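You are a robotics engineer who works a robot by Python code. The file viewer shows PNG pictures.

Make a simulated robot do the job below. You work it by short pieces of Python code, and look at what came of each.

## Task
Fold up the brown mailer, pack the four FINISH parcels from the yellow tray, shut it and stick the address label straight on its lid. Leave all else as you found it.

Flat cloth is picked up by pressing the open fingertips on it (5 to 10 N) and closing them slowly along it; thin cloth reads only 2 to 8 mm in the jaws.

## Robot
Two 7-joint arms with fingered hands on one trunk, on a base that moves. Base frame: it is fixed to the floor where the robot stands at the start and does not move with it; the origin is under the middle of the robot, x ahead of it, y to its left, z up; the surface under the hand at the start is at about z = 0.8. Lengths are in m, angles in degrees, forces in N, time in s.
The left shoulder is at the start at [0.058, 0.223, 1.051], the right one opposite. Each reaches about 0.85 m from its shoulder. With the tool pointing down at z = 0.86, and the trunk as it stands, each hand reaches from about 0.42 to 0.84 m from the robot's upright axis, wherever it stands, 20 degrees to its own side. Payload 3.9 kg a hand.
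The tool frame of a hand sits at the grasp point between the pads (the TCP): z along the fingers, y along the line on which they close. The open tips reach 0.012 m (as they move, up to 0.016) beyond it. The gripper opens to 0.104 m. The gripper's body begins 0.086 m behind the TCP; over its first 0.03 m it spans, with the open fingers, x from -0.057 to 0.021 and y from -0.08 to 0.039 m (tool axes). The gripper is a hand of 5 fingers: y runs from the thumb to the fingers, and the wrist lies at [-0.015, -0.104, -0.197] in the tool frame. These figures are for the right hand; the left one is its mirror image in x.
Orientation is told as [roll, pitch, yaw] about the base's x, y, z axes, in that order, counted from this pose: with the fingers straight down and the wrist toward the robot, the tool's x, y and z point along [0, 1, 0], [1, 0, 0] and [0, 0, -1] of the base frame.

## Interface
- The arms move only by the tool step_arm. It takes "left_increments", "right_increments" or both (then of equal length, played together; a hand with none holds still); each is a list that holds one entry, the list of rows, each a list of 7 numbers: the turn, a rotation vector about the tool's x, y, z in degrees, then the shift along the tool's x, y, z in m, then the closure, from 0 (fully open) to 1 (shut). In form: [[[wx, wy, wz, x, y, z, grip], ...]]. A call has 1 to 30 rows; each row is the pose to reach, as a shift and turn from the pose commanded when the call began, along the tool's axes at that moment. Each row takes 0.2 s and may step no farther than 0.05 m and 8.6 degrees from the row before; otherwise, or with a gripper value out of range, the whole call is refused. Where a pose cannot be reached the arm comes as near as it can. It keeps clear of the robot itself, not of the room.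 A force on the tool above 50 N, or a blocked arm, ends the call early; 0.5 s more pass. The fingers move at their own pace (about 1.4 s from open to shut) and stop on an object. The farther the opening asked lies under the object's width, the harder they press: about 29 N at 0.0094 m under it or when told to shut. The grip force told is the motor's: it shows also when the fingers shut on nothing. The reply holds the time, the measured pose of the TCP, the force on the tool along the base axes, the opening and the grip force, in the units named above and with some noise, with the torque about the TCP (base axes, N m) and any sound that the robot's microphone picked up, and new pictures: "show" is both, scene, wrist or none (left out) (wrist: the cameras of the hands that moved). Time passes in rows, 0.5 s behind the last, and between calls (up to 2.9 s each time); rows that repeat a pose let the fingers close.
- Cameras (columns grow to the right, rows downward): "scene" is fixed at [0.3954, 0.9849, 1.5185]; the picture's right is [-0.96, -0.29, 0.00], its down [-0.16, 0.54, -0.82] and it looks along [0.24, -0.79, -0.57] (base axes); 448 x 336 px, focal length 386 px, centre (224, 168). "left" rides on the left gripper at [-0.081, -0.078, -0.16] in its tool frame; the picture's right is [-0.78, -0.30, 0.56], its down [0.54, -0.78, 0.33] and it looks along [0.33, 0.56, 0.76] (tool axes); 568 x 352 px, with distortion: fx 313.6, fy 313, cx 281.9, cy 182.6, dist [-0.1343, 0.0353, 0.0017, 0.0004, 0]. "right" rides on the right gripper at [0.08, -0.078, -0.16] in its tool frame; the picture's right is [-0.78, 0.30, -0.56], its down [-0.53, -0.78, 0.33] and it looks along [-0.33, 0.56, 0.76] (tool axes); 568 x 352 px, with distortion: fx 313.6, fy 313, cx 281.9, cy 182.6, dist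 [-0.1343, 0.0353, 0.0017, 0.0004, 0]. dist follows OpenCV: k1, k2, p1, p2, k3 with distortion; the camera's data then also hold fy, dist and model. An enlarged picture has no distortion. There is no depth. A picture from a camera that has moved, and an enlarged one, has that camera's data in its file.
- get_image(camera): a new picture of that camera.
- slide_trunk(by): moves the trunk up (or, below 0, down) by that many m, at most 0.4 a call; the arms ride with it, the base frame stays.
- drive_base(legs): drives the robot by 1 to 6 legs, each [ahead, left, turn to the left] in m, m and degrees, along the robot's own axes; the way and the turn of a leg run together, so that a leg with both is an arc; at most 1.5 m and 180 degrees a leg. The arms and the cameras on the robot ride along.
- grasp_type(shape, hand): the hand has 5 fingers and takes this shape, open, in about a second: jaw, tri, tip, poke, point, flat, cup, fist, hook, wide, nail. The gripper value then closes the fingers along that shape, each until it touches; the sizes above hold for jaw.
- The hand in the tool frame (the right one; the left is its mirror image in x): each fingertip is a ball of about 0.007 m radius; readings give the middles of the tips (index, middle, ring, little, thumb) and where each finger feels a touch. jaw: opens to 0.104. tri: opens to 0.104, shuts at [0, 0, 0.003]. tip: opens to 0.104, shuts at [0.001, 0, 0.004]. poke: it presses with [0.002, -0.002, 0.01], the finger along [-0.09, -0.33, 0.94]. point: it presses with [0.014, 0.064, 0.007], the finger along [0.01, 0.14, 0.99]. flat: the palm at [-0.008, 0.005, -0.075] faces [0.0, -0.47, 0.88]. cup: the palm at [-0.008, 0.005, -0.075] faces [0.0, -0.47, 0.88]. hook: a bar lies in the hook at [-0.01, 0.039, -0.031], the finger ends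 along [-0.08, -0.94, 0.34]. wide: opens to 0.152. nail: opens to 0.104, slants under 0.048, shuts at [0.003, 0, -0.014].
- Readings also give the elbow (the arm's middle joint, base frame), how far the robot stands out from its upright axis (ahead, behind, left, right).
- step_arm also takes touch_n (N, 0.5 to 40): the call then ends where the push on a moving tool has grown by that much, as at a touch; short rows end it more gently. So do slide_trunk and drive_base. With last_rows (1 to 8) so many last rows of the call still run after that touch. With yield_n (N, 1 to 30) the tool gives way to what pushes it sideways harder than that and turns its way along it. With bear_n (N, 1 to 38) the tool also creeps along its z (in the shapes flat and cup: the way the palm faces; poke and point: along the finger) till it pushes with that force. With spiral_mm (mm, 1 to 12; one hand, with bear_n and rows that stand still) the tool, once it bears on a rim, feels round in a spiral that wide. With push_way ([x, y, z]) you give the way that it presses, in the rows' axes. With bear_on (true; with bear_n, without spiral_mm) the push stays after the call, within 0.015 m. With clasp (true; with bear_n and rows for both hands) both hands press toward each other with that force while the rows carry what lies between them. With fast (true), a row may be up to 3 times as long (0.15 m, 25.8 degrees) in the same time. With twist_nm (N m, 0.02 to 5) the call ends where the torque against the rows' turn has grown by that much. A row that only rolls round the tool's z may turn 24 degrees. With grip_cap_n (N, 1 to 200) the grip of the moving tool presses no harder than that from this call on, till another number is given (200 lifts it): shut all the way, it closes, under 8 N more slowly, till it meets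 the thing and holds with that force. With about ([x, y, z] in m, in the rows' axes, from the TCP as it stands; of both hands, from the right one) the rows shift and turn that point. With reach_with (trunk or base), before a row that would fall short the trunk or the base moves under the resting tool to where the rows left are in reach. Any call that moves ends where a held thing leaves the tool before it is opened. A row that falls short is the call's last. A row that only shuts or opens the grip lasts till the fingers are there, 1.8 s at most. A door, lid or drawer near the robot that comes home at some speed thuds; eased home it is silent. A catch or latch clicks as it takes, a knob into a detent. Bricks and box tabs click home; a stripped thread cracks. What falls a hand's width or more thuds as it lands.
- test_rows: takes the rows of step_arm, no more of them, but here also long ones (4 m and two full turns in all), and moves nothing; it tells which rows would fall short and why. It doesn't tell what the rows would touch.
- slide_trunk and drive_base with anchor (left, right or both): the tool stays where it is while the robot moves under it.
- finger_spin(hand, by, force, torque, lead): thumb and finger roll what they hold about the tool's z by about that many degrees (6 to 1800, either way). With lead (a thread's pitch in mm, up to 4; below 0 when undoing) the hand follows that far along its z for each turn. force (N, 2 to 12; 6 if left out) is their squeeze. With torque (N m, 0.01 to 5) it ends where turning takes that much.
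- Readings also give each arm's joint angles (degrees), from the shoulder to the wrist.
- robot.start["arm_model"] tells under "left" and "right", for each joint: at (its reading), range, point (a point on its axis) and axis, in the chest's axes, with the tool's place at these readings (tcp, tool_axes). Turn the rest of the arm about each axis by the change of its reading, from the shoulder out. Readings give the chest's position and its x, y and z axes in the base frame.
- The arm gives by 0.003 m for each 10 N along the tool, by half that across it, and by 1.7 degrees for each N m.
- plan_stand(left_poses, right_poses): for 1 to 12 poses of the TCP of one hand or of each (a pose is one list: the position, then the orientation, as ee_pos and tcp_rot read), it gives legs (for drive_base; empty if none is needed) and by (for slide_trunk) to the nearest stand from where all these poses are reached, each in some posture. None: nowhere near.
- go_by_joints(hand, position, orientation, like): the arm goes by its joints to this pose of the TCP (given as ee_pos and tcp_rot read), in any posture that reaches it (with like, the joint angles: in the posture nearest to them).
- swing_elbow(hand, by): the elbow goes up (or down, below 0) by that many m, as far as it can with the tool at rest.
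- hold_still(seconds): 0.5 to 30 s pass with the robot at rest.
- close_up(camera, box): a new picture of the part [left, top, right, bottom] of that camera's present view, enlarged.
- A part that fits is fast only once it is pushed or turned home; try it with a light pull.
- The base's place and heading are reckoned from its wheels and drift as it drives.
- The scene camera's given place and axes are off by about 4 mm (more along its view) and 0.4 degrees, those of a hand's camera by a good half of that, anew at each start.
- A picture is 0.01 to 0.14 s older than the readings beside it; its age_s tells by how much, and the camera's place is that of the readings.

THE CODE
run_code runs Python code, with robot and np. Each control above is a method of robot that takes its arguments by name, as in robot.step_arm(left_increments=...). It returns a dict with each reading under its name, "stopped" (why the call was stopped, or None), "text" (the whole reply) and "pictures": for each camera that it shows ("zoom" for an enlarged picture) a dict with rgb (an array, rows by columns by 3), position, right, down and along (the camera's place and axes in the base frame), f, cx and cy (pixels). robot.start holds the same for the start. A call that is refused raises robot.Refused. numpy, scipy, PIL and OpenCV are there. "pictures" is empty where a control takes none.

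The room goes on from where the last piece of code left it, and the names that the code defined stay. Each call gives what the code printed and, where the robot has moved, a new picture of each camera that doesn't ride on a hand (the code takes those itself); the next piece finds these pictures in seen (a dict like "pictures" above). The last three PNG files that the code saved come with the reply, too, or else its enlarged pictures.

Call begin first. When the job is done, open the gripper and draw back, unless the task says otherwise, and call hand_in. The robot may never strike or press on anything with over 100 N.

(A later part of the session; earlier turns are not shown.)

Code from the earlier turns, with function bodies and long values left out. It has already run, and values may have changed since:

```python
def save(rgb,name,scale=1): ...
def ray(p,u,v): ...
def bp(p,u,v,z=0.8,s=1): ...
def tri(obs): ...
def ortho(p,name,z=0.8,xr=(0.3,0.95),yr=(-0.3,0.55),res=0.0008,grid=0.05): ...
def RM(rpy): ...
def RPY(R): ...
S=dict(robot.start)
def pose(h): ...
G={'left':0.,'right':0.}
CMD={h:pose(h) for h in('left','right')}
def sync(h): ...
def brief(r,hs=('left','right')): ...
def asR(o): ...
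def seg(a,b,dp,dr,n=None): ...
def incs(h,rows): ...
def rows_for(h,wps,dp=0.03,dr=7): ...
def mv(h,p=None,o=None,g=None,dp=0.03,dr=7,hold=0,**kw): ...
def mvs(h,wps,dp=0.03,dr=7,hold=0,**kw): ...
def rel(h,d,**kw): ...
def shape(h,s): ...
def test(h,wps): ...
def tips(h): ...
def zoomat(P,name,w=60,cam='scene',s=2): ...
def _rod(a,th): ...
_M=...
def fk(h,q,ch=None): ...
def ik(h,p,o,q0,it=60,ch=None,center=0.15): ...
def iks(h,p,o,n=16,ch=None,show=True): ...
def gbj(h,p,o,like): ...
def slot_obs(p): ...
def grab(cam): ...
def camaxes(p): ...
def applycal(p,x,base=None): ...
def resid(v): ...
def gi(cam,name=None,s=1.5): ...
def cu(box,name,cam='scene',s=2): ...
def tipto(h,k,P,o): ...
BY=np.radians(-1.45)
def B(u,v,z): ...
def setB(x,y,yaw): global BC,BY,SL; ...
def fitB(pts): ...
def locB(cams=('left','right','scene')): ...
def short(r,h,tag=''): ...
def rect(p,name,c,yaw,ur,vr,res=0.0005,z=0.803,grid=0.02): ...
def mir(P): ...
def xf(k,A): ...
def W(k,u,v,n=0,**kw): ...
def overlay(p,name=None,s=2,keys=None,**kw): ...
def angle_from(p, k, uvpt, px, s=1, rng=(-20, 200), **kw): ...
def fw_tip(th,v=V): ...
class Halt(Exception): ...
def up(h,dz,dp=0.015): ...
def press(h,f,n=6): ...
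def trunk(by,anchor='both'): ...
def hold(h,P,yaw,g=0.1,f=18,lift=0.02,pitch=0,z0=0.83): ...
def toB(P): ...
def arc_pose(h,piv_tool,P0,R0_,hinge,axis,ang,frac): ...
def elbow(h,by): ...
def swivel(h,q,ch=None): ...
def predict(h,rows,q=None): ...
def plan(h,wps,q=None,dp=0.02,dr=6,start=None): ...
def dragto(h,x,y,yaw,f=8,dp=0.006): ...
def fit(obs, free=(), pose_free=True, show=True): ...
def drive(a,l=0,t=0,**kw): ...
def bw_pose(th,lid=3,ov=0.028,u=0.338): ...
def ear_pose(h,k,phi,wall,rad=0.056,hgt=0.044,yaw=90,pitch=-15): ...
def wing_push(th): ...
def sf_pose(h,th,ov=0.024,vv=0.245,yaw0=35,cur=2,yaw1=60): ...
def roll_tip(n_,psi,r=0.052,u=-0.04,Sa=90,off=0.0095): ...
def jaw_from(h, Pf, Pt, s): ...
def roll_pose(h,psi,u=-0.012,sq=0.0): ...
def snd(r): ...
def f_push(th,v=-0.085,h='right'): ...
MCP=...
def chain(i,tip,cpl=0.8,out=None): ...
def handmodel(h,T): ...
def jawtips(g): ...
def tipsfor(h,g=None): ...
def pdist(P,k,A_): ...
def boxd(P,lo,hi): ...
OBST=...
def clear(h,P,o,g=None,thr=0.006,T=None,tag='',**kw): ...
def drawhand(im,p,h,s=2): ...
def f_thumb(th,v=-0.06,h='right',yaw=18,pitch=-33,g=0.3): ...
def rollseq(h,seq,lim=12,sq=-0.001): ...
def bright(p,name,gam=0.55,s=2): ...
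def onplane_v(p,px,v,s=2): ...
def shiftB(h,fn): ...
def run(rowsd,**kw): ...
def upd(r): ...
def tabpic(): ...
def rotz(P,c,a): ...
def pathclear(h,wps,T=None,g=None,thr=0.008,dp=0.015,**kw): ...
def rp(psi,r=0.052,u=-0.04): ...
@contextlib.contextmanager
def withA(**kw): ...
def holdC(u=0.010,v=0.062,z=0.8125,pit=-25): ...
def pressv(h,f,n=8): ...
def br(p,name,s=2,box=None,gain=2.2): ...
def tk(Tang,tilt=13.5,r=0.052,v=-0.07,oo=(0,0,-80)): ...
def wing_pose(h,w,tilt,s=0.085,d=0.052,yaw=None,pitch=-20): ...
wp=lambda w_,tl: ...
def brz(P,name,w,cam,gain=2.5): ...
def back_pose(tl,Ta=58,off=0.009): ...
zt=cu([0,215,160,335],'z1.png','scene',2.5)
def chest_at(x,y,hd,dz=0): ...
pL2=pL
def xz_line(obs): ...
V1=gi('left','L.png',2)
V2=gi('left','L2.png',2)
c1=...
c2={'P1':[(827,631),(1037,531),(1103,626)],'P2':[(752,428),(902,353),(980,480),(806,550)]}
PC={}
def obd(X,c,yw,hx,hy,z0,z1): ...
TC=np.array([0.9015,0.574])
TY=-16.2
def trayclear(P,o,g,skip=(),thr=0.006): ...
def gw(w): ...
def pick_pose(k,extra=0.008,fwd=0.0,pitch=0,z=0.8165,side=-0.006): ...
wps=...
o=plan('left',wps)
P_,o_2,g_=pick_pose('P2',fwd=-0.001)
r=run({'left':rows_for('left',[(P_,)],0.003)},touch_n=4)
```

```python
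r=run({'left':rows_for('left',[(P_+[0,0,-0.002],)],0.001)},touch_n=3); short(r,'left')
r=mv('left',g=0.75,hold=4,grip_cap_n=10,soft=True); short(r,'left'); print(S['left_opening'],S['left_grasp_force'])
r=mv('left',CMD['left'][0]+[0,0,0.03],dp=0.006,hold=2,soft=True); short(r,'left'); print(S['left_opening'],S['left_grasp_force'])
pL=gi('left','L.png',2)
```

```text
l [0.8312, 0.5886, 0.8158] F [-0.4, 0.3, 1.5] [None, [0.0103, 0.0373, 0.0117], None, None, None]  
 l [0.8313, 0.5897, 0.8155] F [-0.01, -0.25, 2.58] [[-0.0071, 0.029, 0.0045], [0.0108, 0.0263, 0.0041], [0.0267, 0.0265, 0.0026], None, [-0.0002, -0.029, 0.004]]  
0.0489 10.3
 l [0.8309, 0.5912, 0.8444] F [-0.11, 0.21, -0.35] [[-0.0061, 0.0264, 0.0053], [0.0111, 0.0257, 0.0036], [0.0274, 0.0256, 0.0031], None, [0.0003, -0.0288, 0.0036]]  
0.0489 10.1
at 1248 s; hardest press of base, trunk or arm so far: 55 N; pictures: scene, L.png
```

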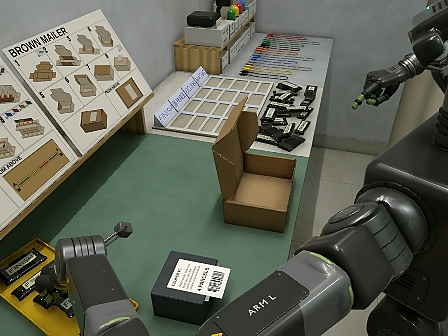

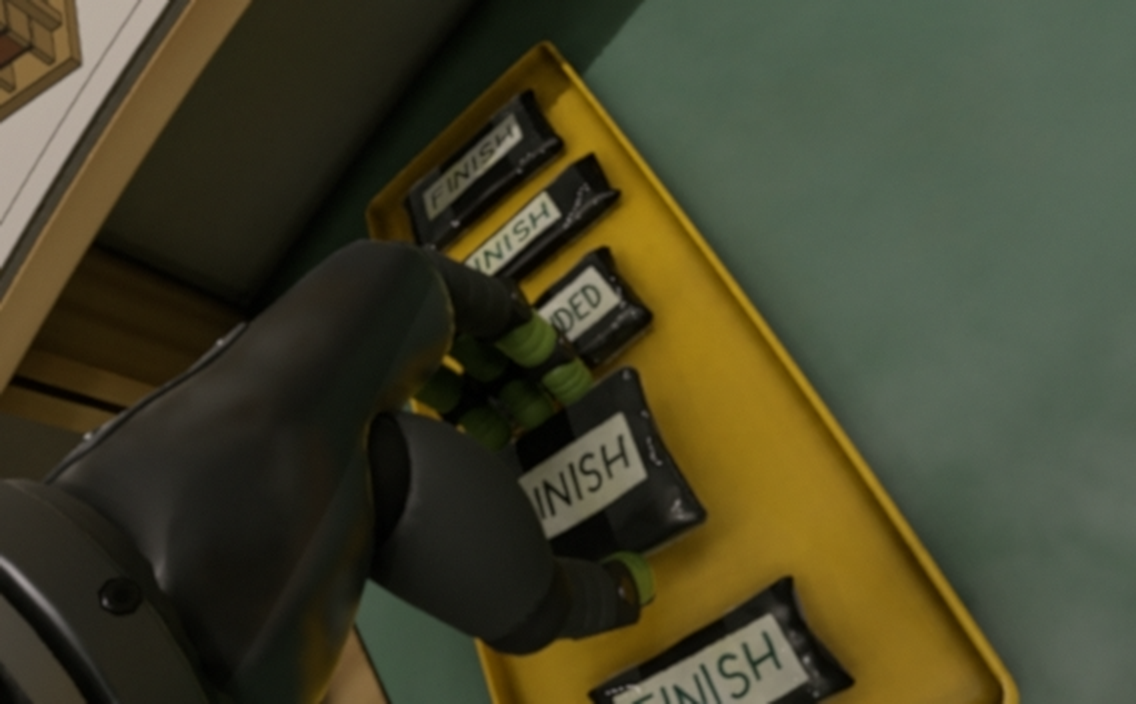

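```python
wps=[([0.82,0.58,0.93],[0,0,-20]),([0.74,0.46,1.02],[0,0,-25]),([0.60,0.32,1.09],[0,5,-30]),([0.52,0.23,1.07],[0,5,-25])]
o=plan('left',wps); pathclear('left',wps,thr=0.025); print([(round(x[2]),x[3].round(2).tolist()) for x in o[::4]])
mvs('left',wps,dp=0.025); print(S['left_joint angles'],S['left_elbow'],S['left_opening'])
pL=gi('left'); overlay(pL,'oL.png',2)
```

```text
plan left err 0.0000 margin 15 at 20/32 [101, 59, -64, 124, 79, -100, 63] elbow zmin 1.089 wrist zmin 1.059 end q [129, 27, -91, 121, 91, -91, 98] elbow [0.6  0.54 1.28]
path: clear
[(43, [0.5, 0.83, 1.1]), (40, [0.5, 0.83, 1.11]), (32, [0.51, 0.82, 1.1]), (26, [0.55, 0.79, 1.09]), (19, [0.58, 0.75, 1.1]), (15, [0.61, 0.7, 1.14]), (17, [0.61, 0.65, 1.21]), (21, [0.61, 0.6, 1.25])]
[119.5, 26.8, -82.3, 120.6, 86.8, -99.9, 97.7] [0.6151, 0.5353, 1.2456] 0.0492
at 1256 s; hardest press of base, trunk or arm so far: 55 N; pictures: scene, oL.png
```

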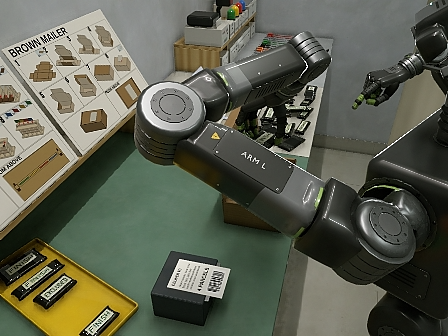

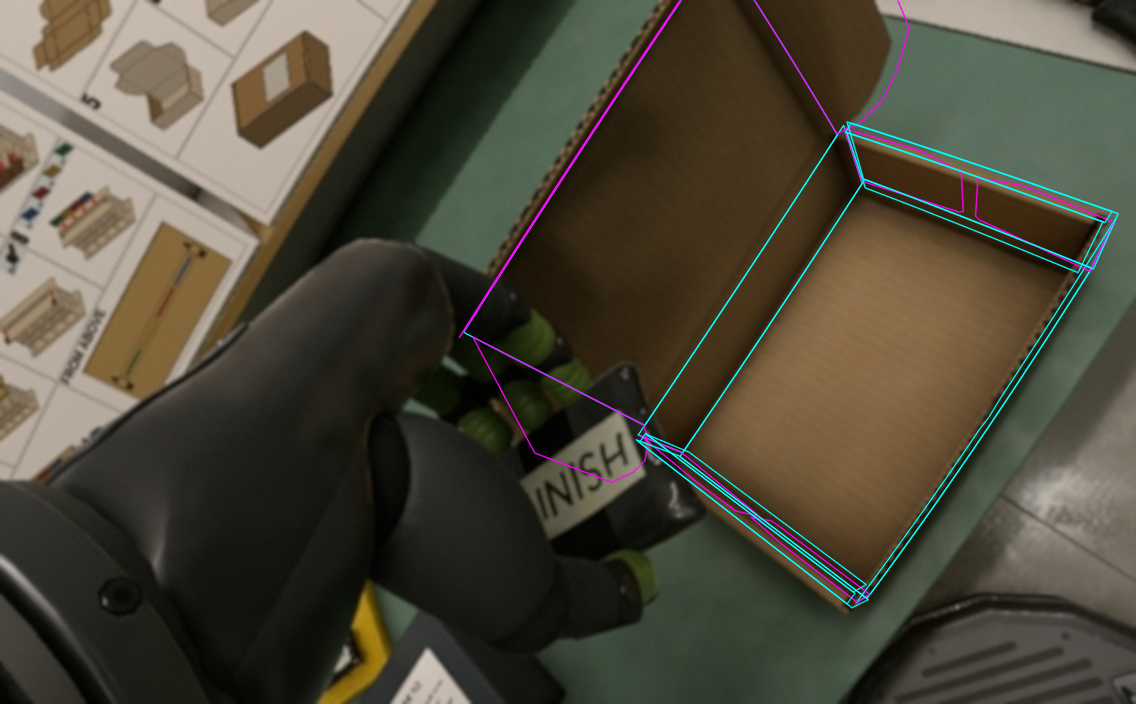

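```python
fit([(pL,2,'F',(-0.152,0.125,-0.0015),(846,610)),(pL,2,'F',(-0.152,-0.122,-0.0015),(1108,222)),(pL,2,'base',(0.079,-0.1155),(858,194)),(pL,2,'base',((0.079,-0.1),(0.079,0.1)),(740,370)),(pL,2,'T',((0.375,-0.09,-0.0015),(0.375,0.09,-0.0015)),(600,110))],free=('T',))
yb=np.degrees(BY)
def place(u,v,pitch=0,yaw=0,z=0.815): return B(u,v,z),[0,pitch,yb+yaw]
for nm_,u_,v_,pt,w in (('P2',0.022,0.042,-5,0.053),('P1',-0.033,0.042,10,0.031),('P3',0.034,-0.05,-8,0.032),('P4',-0.024,-0.05,6,0.053)):
    P_,o_2=place(u_,v_,pt,z=0.819); clear('left',P_,o_2,gw(w+0.008),tag=nm_,thr=0.008)
    q,e,m=ik('left',P_,o_2,[100,1,-113,106,63,-94,139]); print('    ',q.round(),round(e,4),round(m))
print(_M['left']['rg'])
```

```text
fit B [0.5384 0.1205] 1.34 {'T': np.float64(57.8)} res mm [3.  3.4 3.9 2.7 0. ]
P2 mid0-K -3, mid1-K -3, mid2-K -3, rng1-K 1, rng2-K 1, thb2-base 2, mid0-lid 2, mid1-lid 2, idx1-K 2
     [  92.    7. -108.  105.   51. -101.  133.] 0.0 14
P1 thb0-F -1, thb1-F -1, idx2-base -1, mid2-base -1, thb2-F 1, idx2-table 2, mid2-table 2, rng2-base 3, rng2-table 6
     [  94.    8. -105.  106.   64.  -94.  133.] 0.0 21
P3 mid0-K -8, mid1-K -8, mid2-K -6, rng0-K -2, rng1-K -2, rng2-K -2, idx0-K -2, idx1-K -2, idx2-K -2
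     [  86.   -5. -102.   81.   44. -101.  120.] 0.0 14
P4 thb0-F -2, thb1-F -2, thb2-F -1, idx2-base 0, mid2-base 1, idx2-table 3, mid2-table 4, rng2-base 4, rng2-table 7
     [  90.   -6. -102.   83.   61.  -95.  123.] 0.0 17
[[ -66.  170.]
 [ -23.  147.]
 [-147.  147.]
 [   2.  144.]
 [-164.  164.]
 [-115.  115.]
 [-172.  172.]]
at 1256 s; hardest press of base, trunk or arm so far: 55 N; pictures: none, as the robot has not moved
```

```python
def put(u,v,pitch,w,check=True):
    P_,o_2=place(u,v,pitch); g0=G['left']
    wps=[(B(-0.035,0.05,0.99),[0,0,yb-10]),(B(min(u,-0.005),v,0.90),o_2),(B(u,v,0.85),o_2)]
    plan('left',wps+[(P_,o_2)]); pathclear('left',[(a,b,gw(w)) for a,b in wps],thr=0.004)
    mvs('left',wps,dp=0.02)
    r=run({'left':rows_for('left',[(B(u,v,0.812),)],0.004)},touch_n=3,soft=True); short(r,'left','down')
    r=mv('left',CMD['left'][0]+[0,0,0.001],g=gw(w+0.007),hold=3,soft=True); short(r,'left','open'); print(S['left_opening'])
    up('left',0.865-CMD['left'][0][2],0.008)
    mvs('left',[(B(min(u,-0.005),v,0.905),o_2),(B(-0.035,0.06,0.99),[0,0,yb-10])],dp=0.02)
put(0.016,0.044,-3,0.05)
pL=gi('left','L.png',2)
```

```text
plan left err 0.0000 margin 18 at 0/16 [122, 24, -88, 121, 86, -97, 103] elbow zmin 1.133 wrist zmin 1.006 end q [98, 5, -114, 105, 58, -94, 137] elbow [0.6  0.4  1.13]
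path: clear
down l [0.555, 0.1638, 0.8175] F [0.2, 0.1, 1.3] [[-0.0064, 0.0269, 0.0045], [0.0102, 0.0265, 0.0043], [0.028, 0.0261, 0.0063], None, [-0.0004, -0.0276, 0.0037]] stopped in row 5 (left hand): the force on the tool changed by as much as was asked; the commanded pose now lies on the row's line, as far along as the tool got 
open l [0.5551, 0.1638, 0.8178] F [-0.19, 0.11, 0.04] None  
0.0571
at 1270 s; hardest press of base, trunk or arm so far: 55 N; pictures: scene, L.png
```

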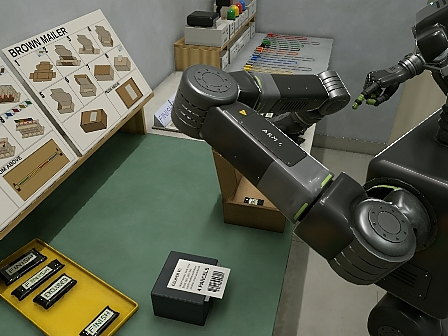

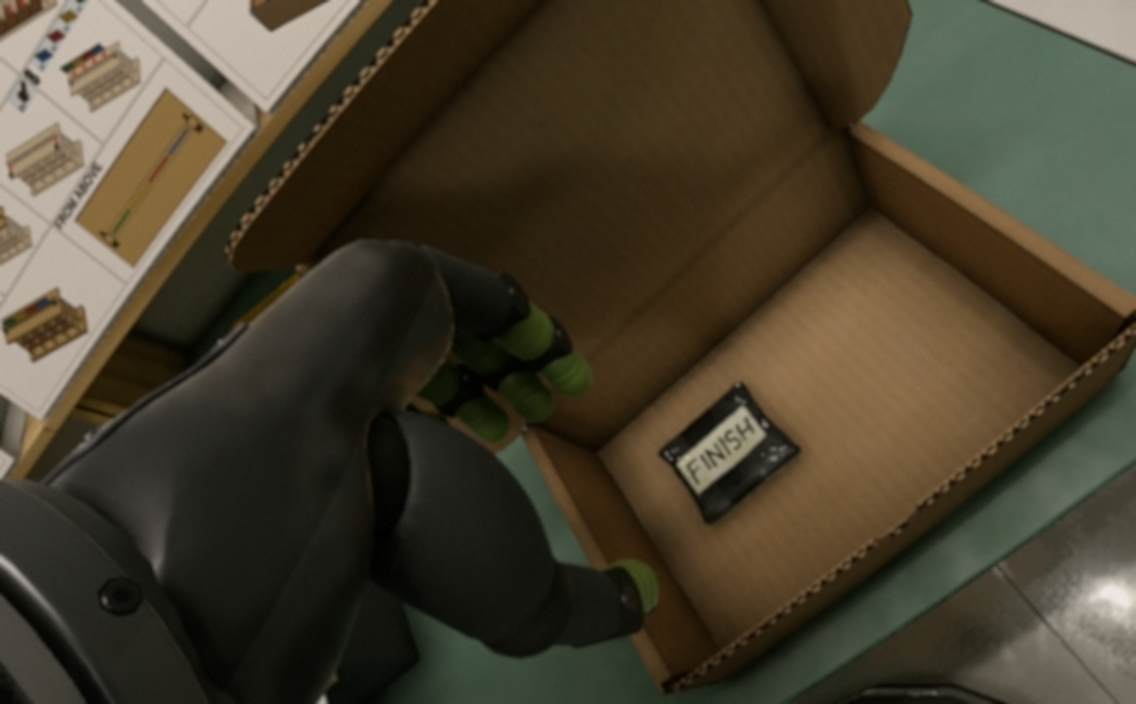

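```python
CARRY=[([0.82,0.58,0.93],[0,0,-20]),([0.74,0.46,1.02],[0,0,-25]),([0.60,0.32,1.09],[0,5,-30]),([0.52,0.23,1.07],[0,5,-25])]
def back_to_tray(): mvs('left',CARRY[::-1],dp=0.035)
back_to_tray()
Pa,oa,ga=pick_pose('P1',extra=0.016,fwd=0.004,z=0.829); Pb,_,_=pick_pose('P1',extra=0.016,fwd=0.018,z=0.8155)
trayclear(Pa,oa,ga,skip=('P2',)); trayclear((Pa+Pb)/2,oa,ga,skip=('P2',)); trayclear(Pb,oa,ga,skip=('P2',))
wps=[(Pa+[0,0,0.06],oa,ga),(Pa,oa,ga)]; plan('left',wps+[(Pb,oa)]); pathclear('left',wps,thr=0.015)
mvs('left',wps,dp=0.015,hold=2); print(pose('left')[0]-Pa)
pL=gi('left','L.png',1.5)
r=run({'left':rows_for('left',[(Pb,)],0.002)},touch_n=4); short(r,'left')
pL=gi('left','L2.png',1.5)
```

```text
thb2-rimN -1, thb2-P1 6
   thb2-P1 -3, thb2-rimN 1
   thb2-P1 -10, thb2-rimN 5, thb1-P1 6
plan left err 0.0000 margin 29 at 3/8 [86, 98, -89, 115, 64, -52, 41] elbow zmin 1.121 wrist zmin 1.013 end q [74, 92, -91, 109, 55, -41, 50] elbow [0.48 0.84 1.12]
path: clear
[ 0.00085253 -0.00142183  0.0013    ]
 l [0.7829, 0.6039, 0.8159] F [-1.1, 0.7, 2.6] [[-0.0102, 0.0296, 0.0129], None, None, None, None]
at 1280 s; hardest press of base, trunk or arm so far: 55 N; pictures: scene, L.png, L2.png
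```

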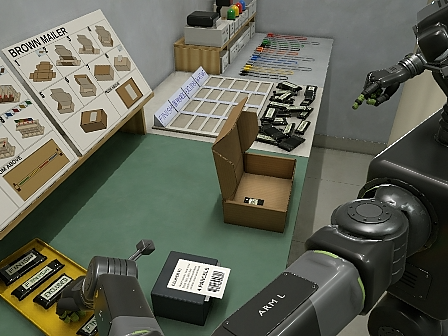

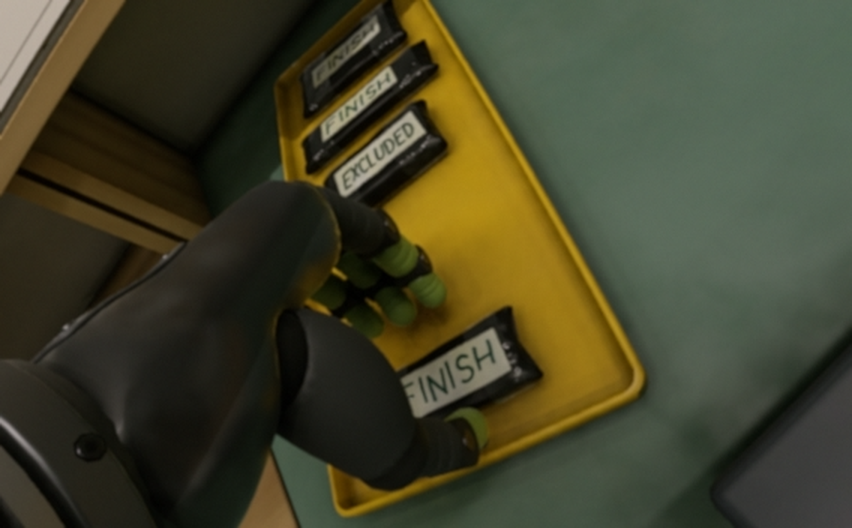

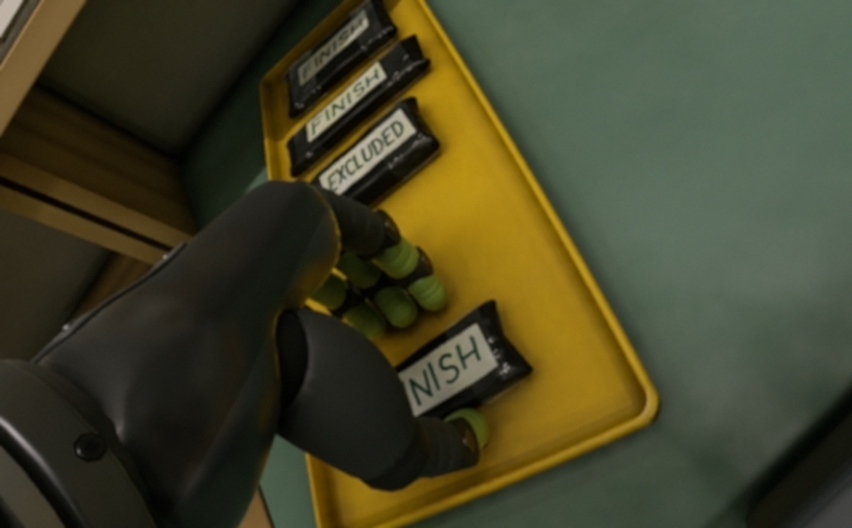

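```python
def grab(g=0.92):
    r=mv('left',CMD['left'][0]+[0,0,0.0007],g=g,hold=4,grip_cap_n=10,soft=True); short(r,'left'); print(S['left_opening'],S['left_grasp_force'])
    r=mv('left',CMD['left'][0]+[0,0,0.03],dp=0.006,hold=2,soft=True); short(r,'left'); print(S['left_opening'],S['left_grasp_force'])
grab()
pL=gi('left','L.png',1.5)
```

```text
l [0.7842, 0.6038, 0.8158] F [0.16, -0.09, 2.97] [[-0.0082, 0.0177, 0.0059], [0.0114, 0.0144, 0.0045], [0.0272, 0.0119, 0.0018], None, [-0.0005, -0.018, 0.0031]]  
0.0299 10.2
 l [0.7834, 0.6031, 0.8442] F [-0.21, 0.19, -0.3] [[-0.0067, 0.0167, 0.0039], [0.0104, 0.0142, 0.004], [0.0266, 0.0112, 0.0042], None, [-0.0005, -0.0177, 0.0026]]  
0.0298 10.2
at 1284 s; hardest press of base, trunk or arm so far: 55 N; pictures: scene, L.png
```

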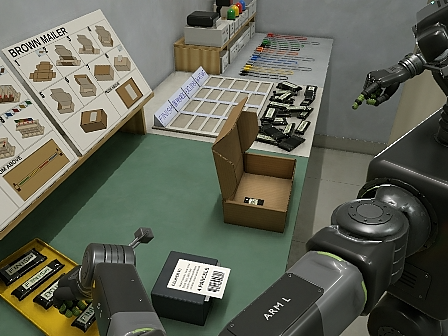

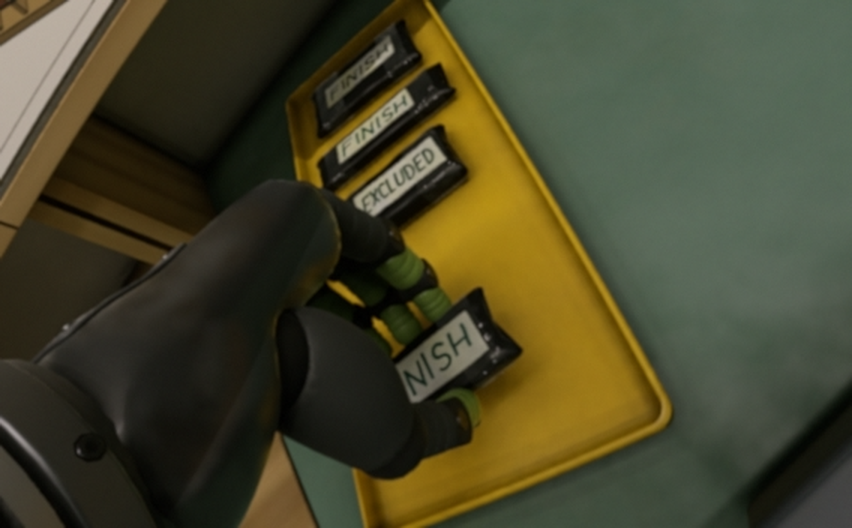

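```python
for u_,pt in ((-0.033,12),(-0.038,17)):
    P_,o_2=place(u_,0.044,pt,z=0.82); clear('left',P_,o_2,gw(0.038),thr=0.006)
mvs('left',CARRY,dp=0.025); print(S['left_opening'])
put(-0.037,0.044,17,0.031)
pL=gi('left','L.png',2)
```

```text
idx2-base -0, mid2-base -0, thb1-F 1, thb0-F 1, thb2-F 2, idx2-table 3, mid2-table 3, rng2-base 4
 idx2-base -3, mid2-base -2, thb1-F -0, thb2-F -0, idx2-table 0, mid2-table 1, rng2-base 1, thb0-F 2, rng2-table 4
0.0288
plan left err 0.0000 margin 18 at 0/16 [120, 25, -88, 121, 84, -97, 103] elbow zmin 1.129 wrist zmin 1.034 end q [96, 9, -108, 105, 71, -84, 130] elbow [0.61 0.42 1.13]
path: clear
down l [0.4999, 0.1637, 0.8259] F [-0.2, 0.1, 0.1] [[-0.007, 0.0165, 0.0042], [0.0113, 0.0154, 0.0037], [0.0259, 0.0125, 0.0058], None, [-0.0005, -0.0168, 0.0036]] stopped in row 8 (left hand): the force on the tool changed by as much as was asked; the commanded pose now lies on the row's line, as far along as the tool got 
open l [0.4979, 0.1638, 0.8279] F [-0.35, -0.02, 0.46] [None, [0.0123, 0.042, 0.0009], None, None, None]  
0.0387
at 1304 s; hardest press of base, trunk or arm so far: 55 N; pictures: scene, L.png
```

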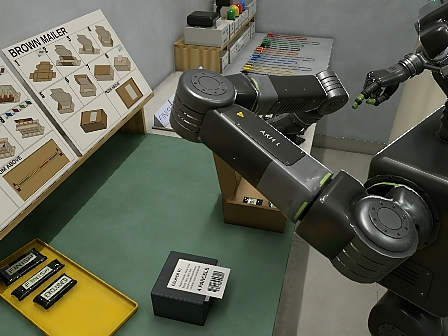

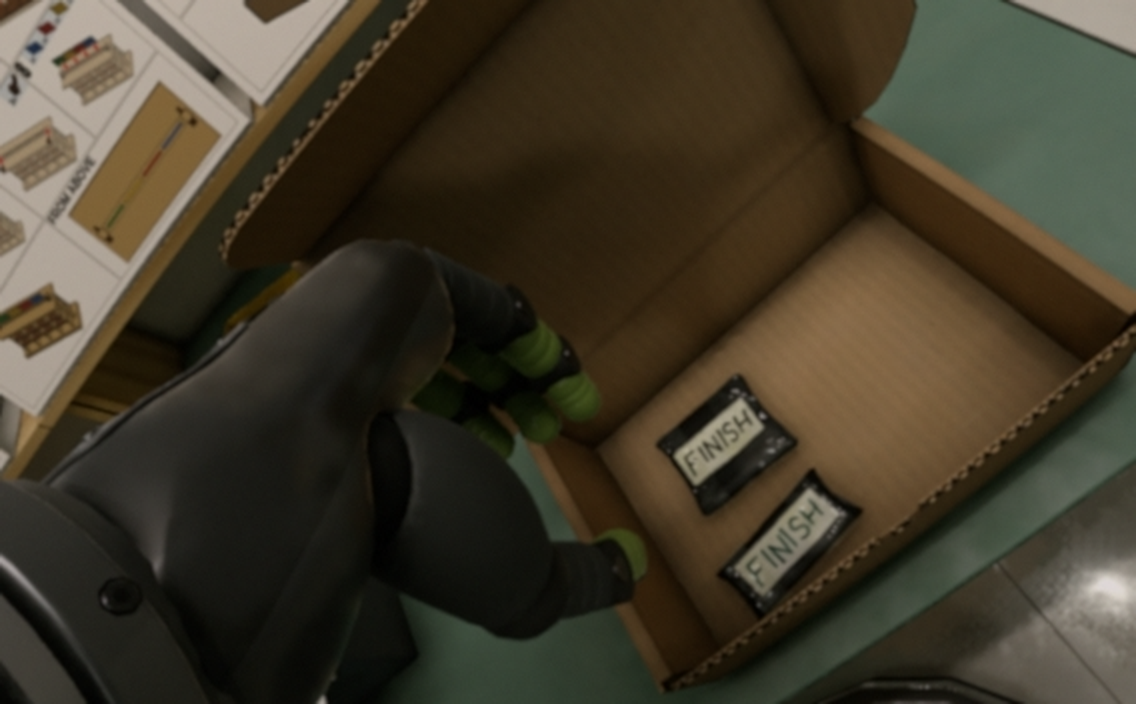

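```python
back_to_tray()
del PC['P1'],PC['P2']
mvs('left',[([0.86,0.62,0.90],[0,0,-15],0.3)],dp=0.02)
V3=gi('left','L.png',2)
o1=ortho(V3,'o1.png',z=0.814,xr=(0.82,1.12),yr=(0.42,0.68),res=0.0004)
for pt in (0,-5,-8):
    for z in (0.845,0.817):
        print(pt,z); trayclear(*pick_pose('P3',extra=0.006,fwd=-0.001,pitch=pt,z=z),thr=0.015 if z>0.83 else 0.003)
```

```text
0 0.845
   palm-shelf -8, lit0-shelf 1, rng0-shelf 7, mid0-shelf 9, idx0-shelf 12, mid2-P3 13, idx2-P3 13, thb2-EX 14
0 0.817
   mid1-P4 -4, mid2-P4 -4, thb2-EX -3, idx2-P4 -1, idx1-P4 -1, mid2-P3 0, idx2-P3 1, rng2-P3 2
-5 0.845
   palm-shelf -6, lit0-shelf -0, rng0-shelf 5, mid0-shelf 6, idx0-shelf 10, thb2-EX 13, thb2-P3 14, mid2-P3 15
-5 0.817
   thb2-EX -5, thb1-EX -2, mid2-P4 -1, mid1-P4 -0, mid2-P3 1, idx2-P3 1, idx2-P4 1, rng2-P3 2
-8 0.845
   palm-shelf -3, lit0-shelf -0, rng0-shelf 4, mid0-shelf 6, idx0-shelf 10, thb2-EX 12, thb2-P3 13
-8 0.817
   thb2-EX -6, thb1-EX -4, mid2-P3 1, mid2-P4 1, idx2-P3 2, rng2-P3 2, mid1-P4 2, idx2-P4 3
at 1311 s; hardest press of base, trunk or arm so far: 55 N; pictures: scene, L.png, o1.png
```

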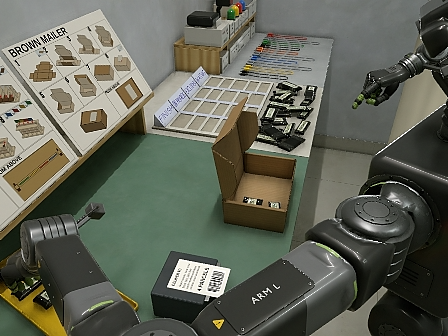

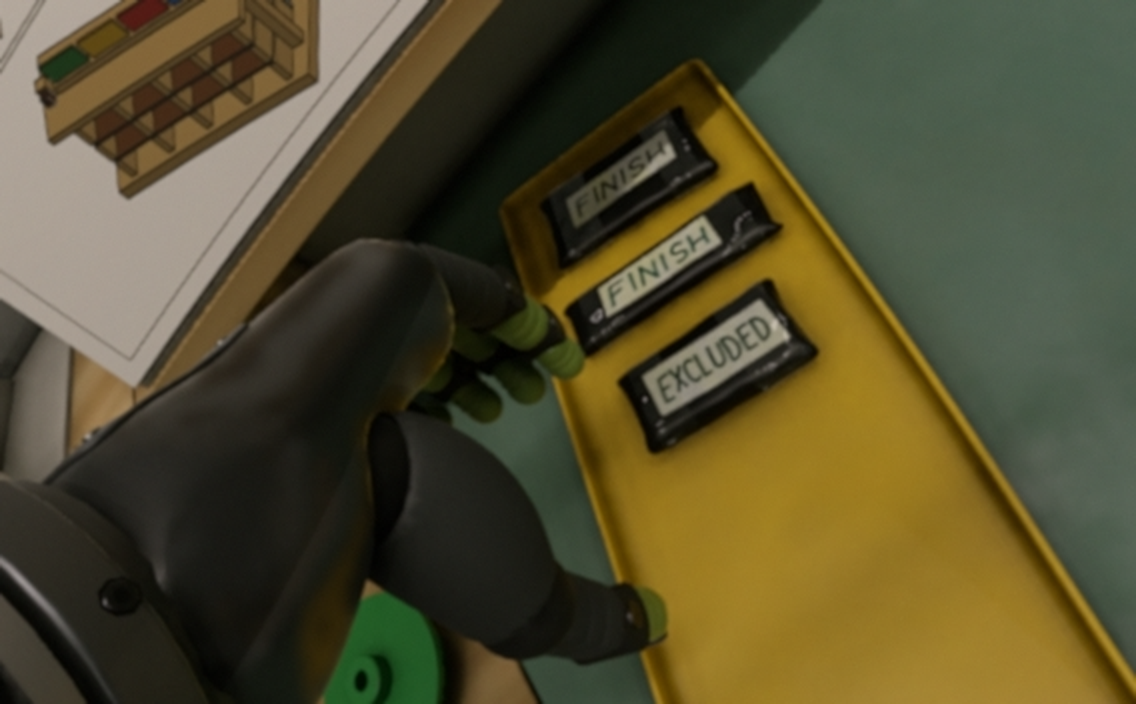

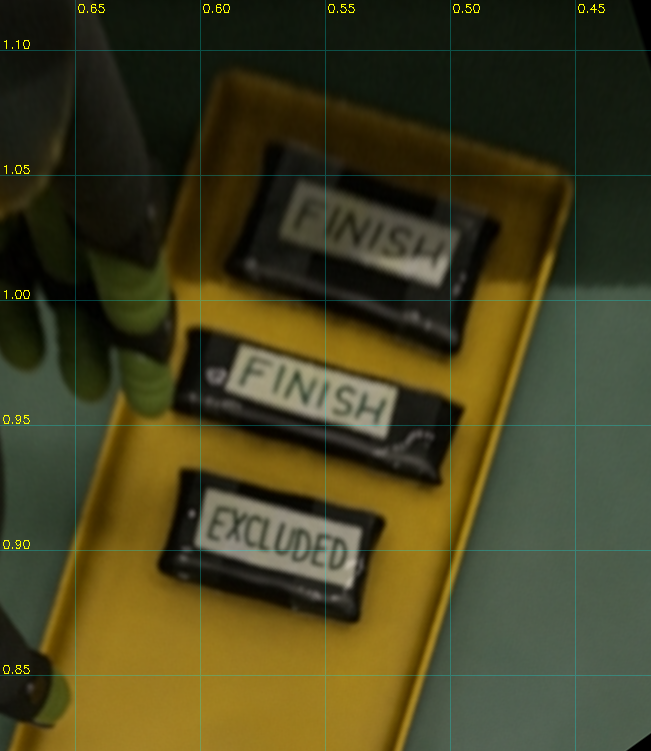

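```python
mvs('left',[([0.83,0.59,0.835],[0,0,-16],0.6)],dp=0.015)
V4=gi('left','L.png',2); print(V4['position'],V3['position'],V1['position'],pL2['position'])
```

```text
[0.73203101 0.53499227 0.9932608 ] [0.76369991 0.5662827  1.05823336] [0.68360499 0.60478588 1.13774103] [0.46621269 0.57320888 1.23230122]
at 1313 s; hardest press of base, trunk or arm so far: 55 N; pictures: scene, L.png
```

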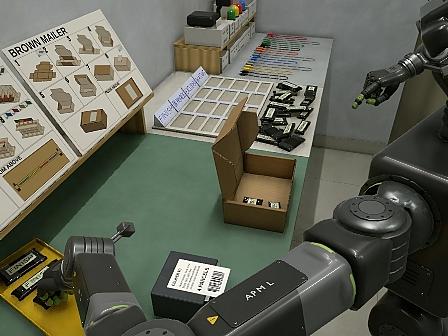

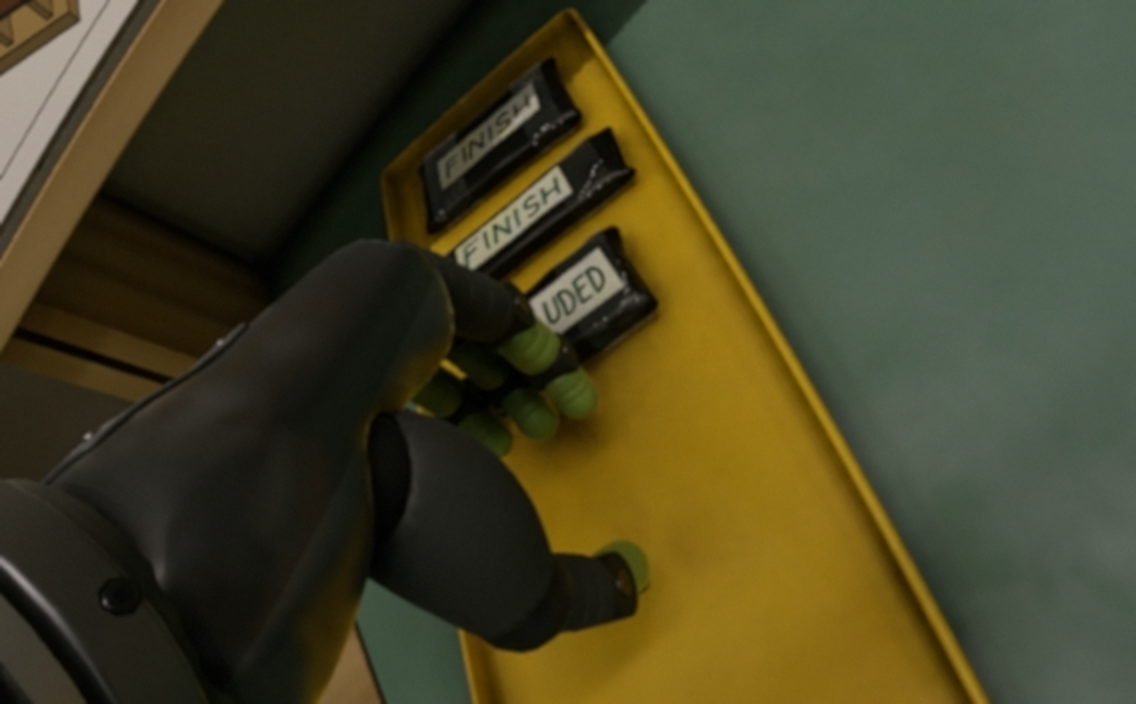

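```python
print('lower',xz_line([(V4,220,3,2),(V4,3,345,2),(V3,499,3,2),(V3,255,305,2),(V1,603,3,2),(V1,400,237,2),(pL2,656,141,2),(zt,0,177,2.5)]))
print('upper',xz_line([(V4,162,3,2),(V4,3,258,2),(V3,447,3,2),(V3,160,378,2),(V1,575,3,2),(V1,372,240,2)]))
print(MCP)
```

```text
lower (array([0.9825, 0.9539]), array([ 0.0006,  0.0005, -0.0003,  0.0002, -0.0001, -0.0001, -0.002 ,
        0.0014]))
upper (array([0.9814, 0.9674]), array([ 0.0004,  0.0002, -0.0012, -0.0004,  0.0006,  0.0005]))
[[ 0.009  0.024 -0.078]
 [-0.01   0.027 -0.081]
 [-0.028  0.023 -0.083]
 [-0.046  0.013 -0.089]
 [ 0.002 -0.04  -0.1  ]]
at 1313 s; hardest press of base, trunk or arm so far: 55 N; pictures: none, as the robot has not moved
```

```python
OBST['shelf']=([0.979,-0.13,0.951],[1.3,1.2,0.98]); OBST['board']=([0.985,-0.13,0.97],[1.3,1.2,1.25])
Pb,ob,gb=pick_pose('P3',extra=0.006,fwd=-0.001,pitch=-3,z=0.8158,side=-0.008)
for z in (0.84,0.816): trayclear(np.r_[Pb[:2],z],ob,gb,thr=0.012 if z>0.83 else 0.002)
fv=np.array([np.cos(np.radians(ob[2])),np.sin(np.radians(ob[2])),0])
Pa=np.r_[Pb[:2],0.839]
wps=[(Pa-0.10*fv+[0,0,0.006],ob,gb),(Pa-0.03*fv,ob,gb)]
plan('left',wps+[(Pa,ob),(Pb,ob)]); mvs('left',wps,dp=0.012)
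r=run({'left':rows_for('left',[(Pa,)],0.004)},touch_n=3); short(r,'left'); print(pose('left')[0]-Pa)
pL=gi('left','L.png',1.5)
if not r['stopped']:
    r=run({'left':rows_for('left',[(Pb,)],0.002)},touch_n=4); short(r,'left')
pL=gi('left','L2.png',1.5)
```

```text
palm-shelf 6, thb2-EX 9, mid2-P3 10, idx2-P3 11, lit0-shelf 11, thb2-P3 12
   thb2-EX -5, mid1-P4 -3, mid2-P4 -3, thb1-EX -1, idx2-P4 -0, idx1-P4 0, mid2-P3 1, idx2-P3 1
plan left err 0.0000 margin 48 at 0/10 [83, 84, -95, 96, 62, -42, 41] elbow zmin 1.074 wrist zmin 1.007 end q [73, 63, -80, 64, 71, -39, 22] elbow [0.58 0.73 1.07]
 l [0.953, 0.5496, 0.8386] F [0.2, 0.4, 0.1] None  
[-0.00171916  0.00139665 -0.0004    ]
 l [0.9547, 0.5483, 0.8172] F [0.6, -0.8, 1.2] [None, None, None, None, [-0.0039, -0.0311, 0.0114]]
at 1320 s; hardest press of base, trunk or arm so far: 55 N; pictures: scene, L.png, L2.png
```

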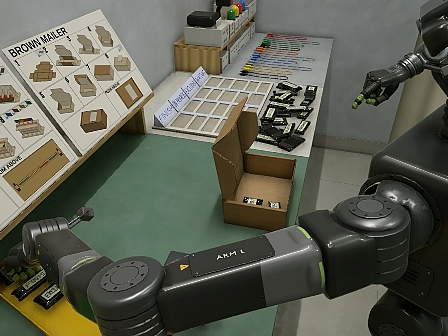

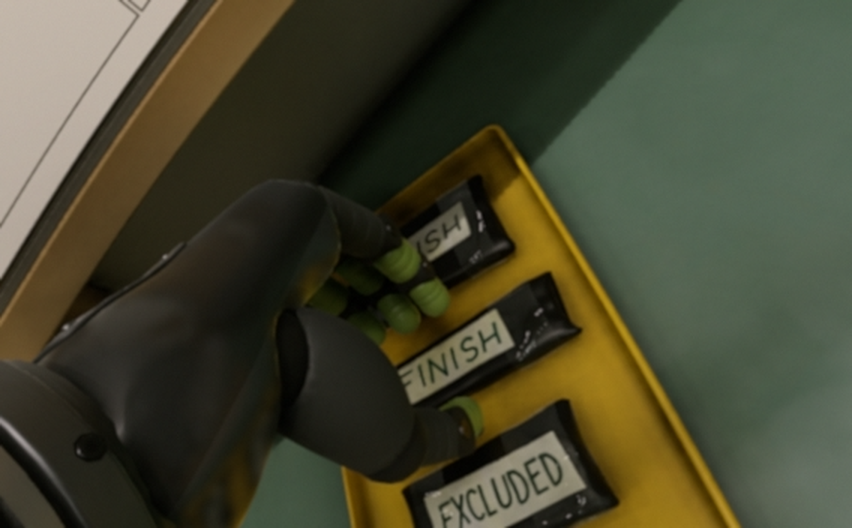

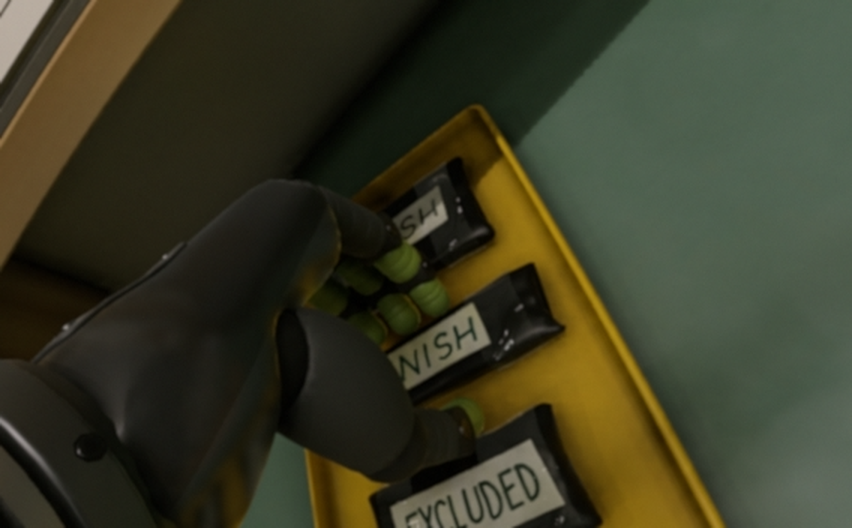

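```python
r=mv('left',g=0.92,hold=4,grip_cap_n=10,soft=True); short(r,'left'); print(S['left_opening'],S['left_grasp_force'])
p_=CMD['left'][0].copy()
r=mvs('left',[(p_+[0,0,0.018],),(p_+[0,0,0.028]-0.010*fv,),(p_+[0,0,0.036]-0.03*fv,),(p_+[0,0,0.06]-0.08*fv,)],dp=0.005,hold=1,soft=True); short(r,'left'); print(S['left_opening'],S['left_grasp_force'])
pL=gi('left','L.png',1.5)
```

```text
l [0.9547, 0.5481, 0.8174] F [-0.09, -0.11, 2.49] [[-0.0064, 0.0147, 0.0046], [0.0116, 0.015, 0.0051], [0.0278, 0.015, 0.0057], None, [-0.0013, -0.0165, 0.0038]]  
0.0294 5.2
t=1323 stop=stopped in row 5 (left hand): the held thing left the tool; the commanded pose is now the measured one
 L p=[0.956, 0.5473, 0.8303] r=[0.1, -3.3, -16.5] F=[-0.2, 0.1, 0.4] op=0.0108 gf=5.0
  | left joints allow a turn about the tool's z of: [50.0, -100.0]
  | hardest press of base, trunk or arm so far: 55 N
  | stops so far: 1
  | stopped in row 5 (left hand): the held thing left the tool; the commanded pose is now the measured one
 l [0.956, 0.5473, 0.8303] F [-0.2, 0.1, 0.4] None stopped in row 5 (left hand): the held thing left the tool; the commanded pose is now the measured one 
0.0108 5.0
at 1323 s; hardest press of base, trunk or arm so far: 55 N; pictures: scene, L.png
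```

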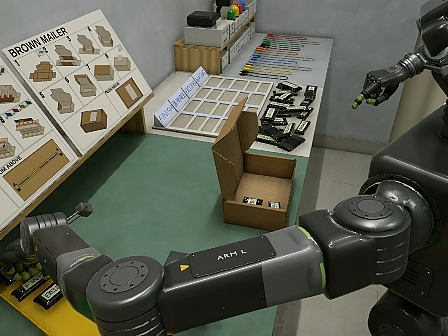

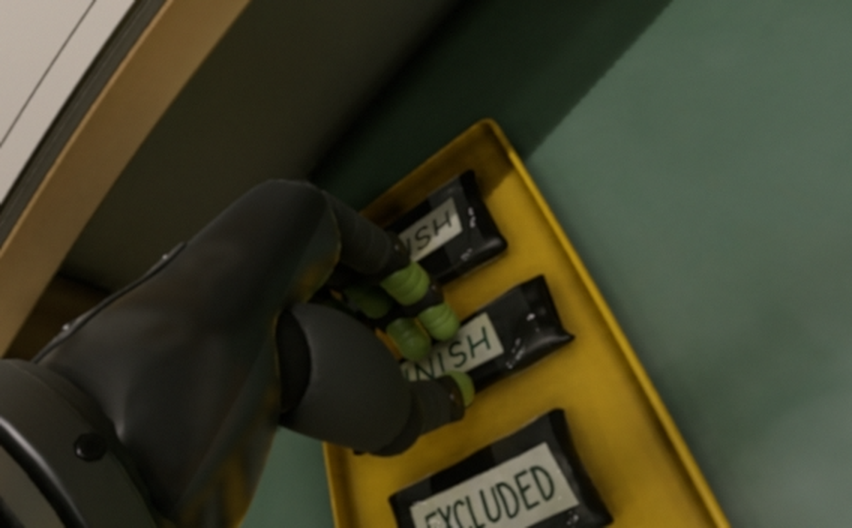

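```python
mv('left',CMD['left'][0]+[-0.004,0,0.006],dp=0.004)
pL=gi('left'); o1=ortho(pL,'o1.png',z=0.812,xr=(0.86,1.08),yr=(0.44,0.64),res=0.0003,grid=0.02)
```

```text
at 1324 s; hardest press of base, trunk or arm so far: 55 N; pictures: scene, o1.png
```

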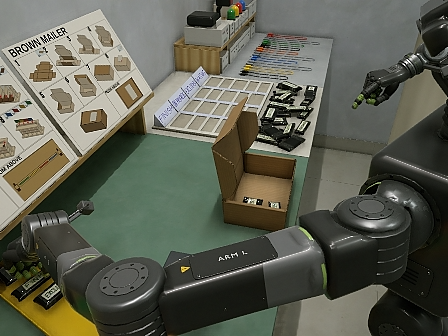

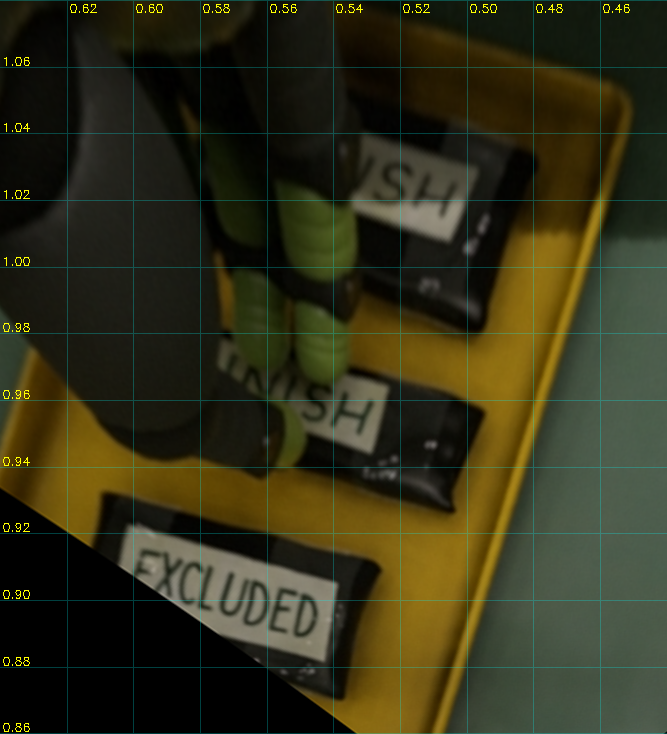

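```python
Pb,ob,gb=pick_pose('P3',extra=0.006,fwd=-0.001,pitch=0.5,z=0.813,side=-0.007)
trayclear(np.r_[Pb[:2],0.834],ob,gb,thr=0.01)
mv('left',np.r_[Pb[:2],0.834],ob,gb,dp=0.004,dr=2,hold=3)
r=run({'left':rows_for('left',[(Pb,)],0.002)},touch_n=4,soft=True); short(r,'left')
r=run({'left':[(CMD['left'][0],CMD['left'][1],G['left'])]*3+[(CMD['left'][0],CMD['left'][1],0.85)]*5},bear_n=4,grip_cap_n=10,soft=True); short(r,'left'); print(S['left_opening'],S['left_grasp_force'],S['left_fingertips'])
p_=CMD['left'][0].copy()
r=mvs('left',[(p_+[0,0,0.012],)],dp=0.003,hold=2,soft=True); short(r,'left'); print(S['left_opening'],S['left_grasp_force'])
pL=gi('left','L.png',1.5)
```

```text
mid2-P3 5, idx2-P3 5, thb2-EX 6, rng2-P3 8, palm-shelf 8, mid2-P4 9, thb2-P3 9, idx2-P4 10
 l [0.9562, 0.5487, 0.8165] F [0.7, -2.0, 1.0] [[-0.0088, 0.0269, 0.0116], None, None, None, None] stopped in row 11 (left hand): the force on the tool changed by as much as was asked; the commanded pose now lies on the row's line, as far along as the tool got 
 l [0.9542, 0.5508, 0.8158] F [0.1, -0.13, 3.46] [[-0.0089, 0.0195, 0.0076], [0.0104, 0.0161, 0.0036], [0.027, 0.0146, 0.002], None, [-0.0002, -0.0165, 0.0044]]  
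0.0279 9.9 [[-0.0055, 0.0204, 0.0046], [0.0113, 0.0214, 0.004], [0.0273, 0.0201, -0.0005], [0.0427, 0.0191, -0.0121], [-0.0001, -0.0207, 0.0029]]
 l [0.9552, 0.5497, 0.8251] F [-0.45, -0.03, -0.2] [[-0.0065, 0.0164, 0.0043], [0.0119, 0.0156, 0.0033], [0.027, 0.0152, 0.0022], None, [0.0, -0.0161, 0.0036]]  
0.0285 10.2
at 1332 s; hardest press of base, trunk or arm so far: 55 N; pictures: scene, L.png
```

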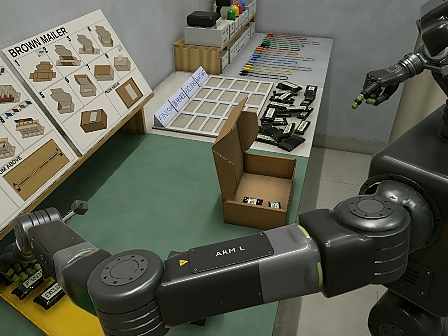

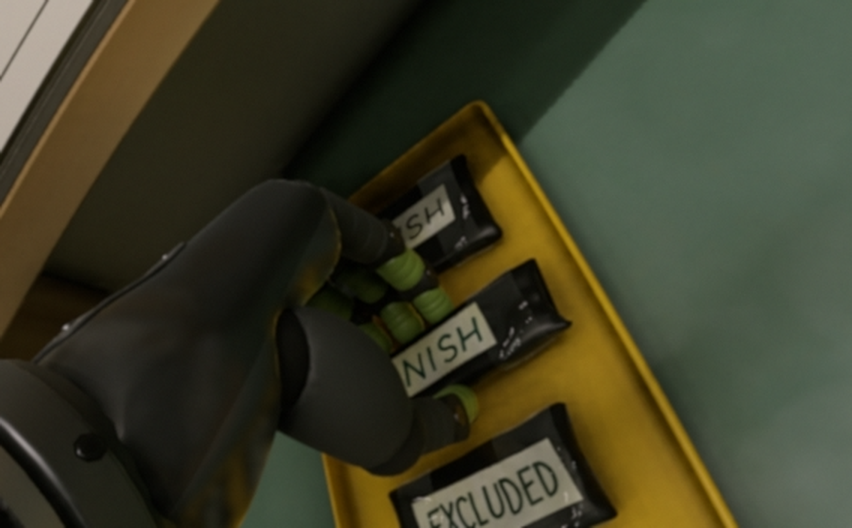

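```python
r=mvs('left',[(p_+[0,0,0.019],),(p_+[0,0,0.028]-0.010*fv,),(p_+[0,0,0.036]-0.03*fv,),(p_+[0,0,0.04]-0.13*fv,)],dp=0.006,hold=1,soft=True); short(r,'left'); print(S['left_opening'],S['left_grasp_force'])
a_=gi('left')['rgb']; r=upd(robot.hold_still(seconds=5)); short(r,'left'); print(S['left_opening'],S['left_grasp_force']); b_=gi('left')['rgb']
save(np.hstack([a_[120:350,200:430],b_[120:350,200:430]]),'t.png',2.5)
```

```text
l [0.8307, 0.5886, 0.8542] F [0.1, 0.2, 0.0] [[-0.0059, 0.0163, 0.0039], [0.0114, 0.0156, 0.0044], [0.0274, 0.0149, 0.0027], None, [-0.0001, -0.0156, 0.0036]]  
0.0279 10.5
 l [0.8308, 0.5886, 0.8541] F [-0.1, -0.06, -0.21] [[-0.0047, 0.0162, 0.0042], [0.0094, 0.0156, 0.0036], [0.0273, 0.0154, 0.004], None, [0.0006, -0.0158, 0.0038]]  
0.0286 9.1
at 1342 s; hardest press of base, trunk or arm so far: 55 N; pictures: scene, t.png
```

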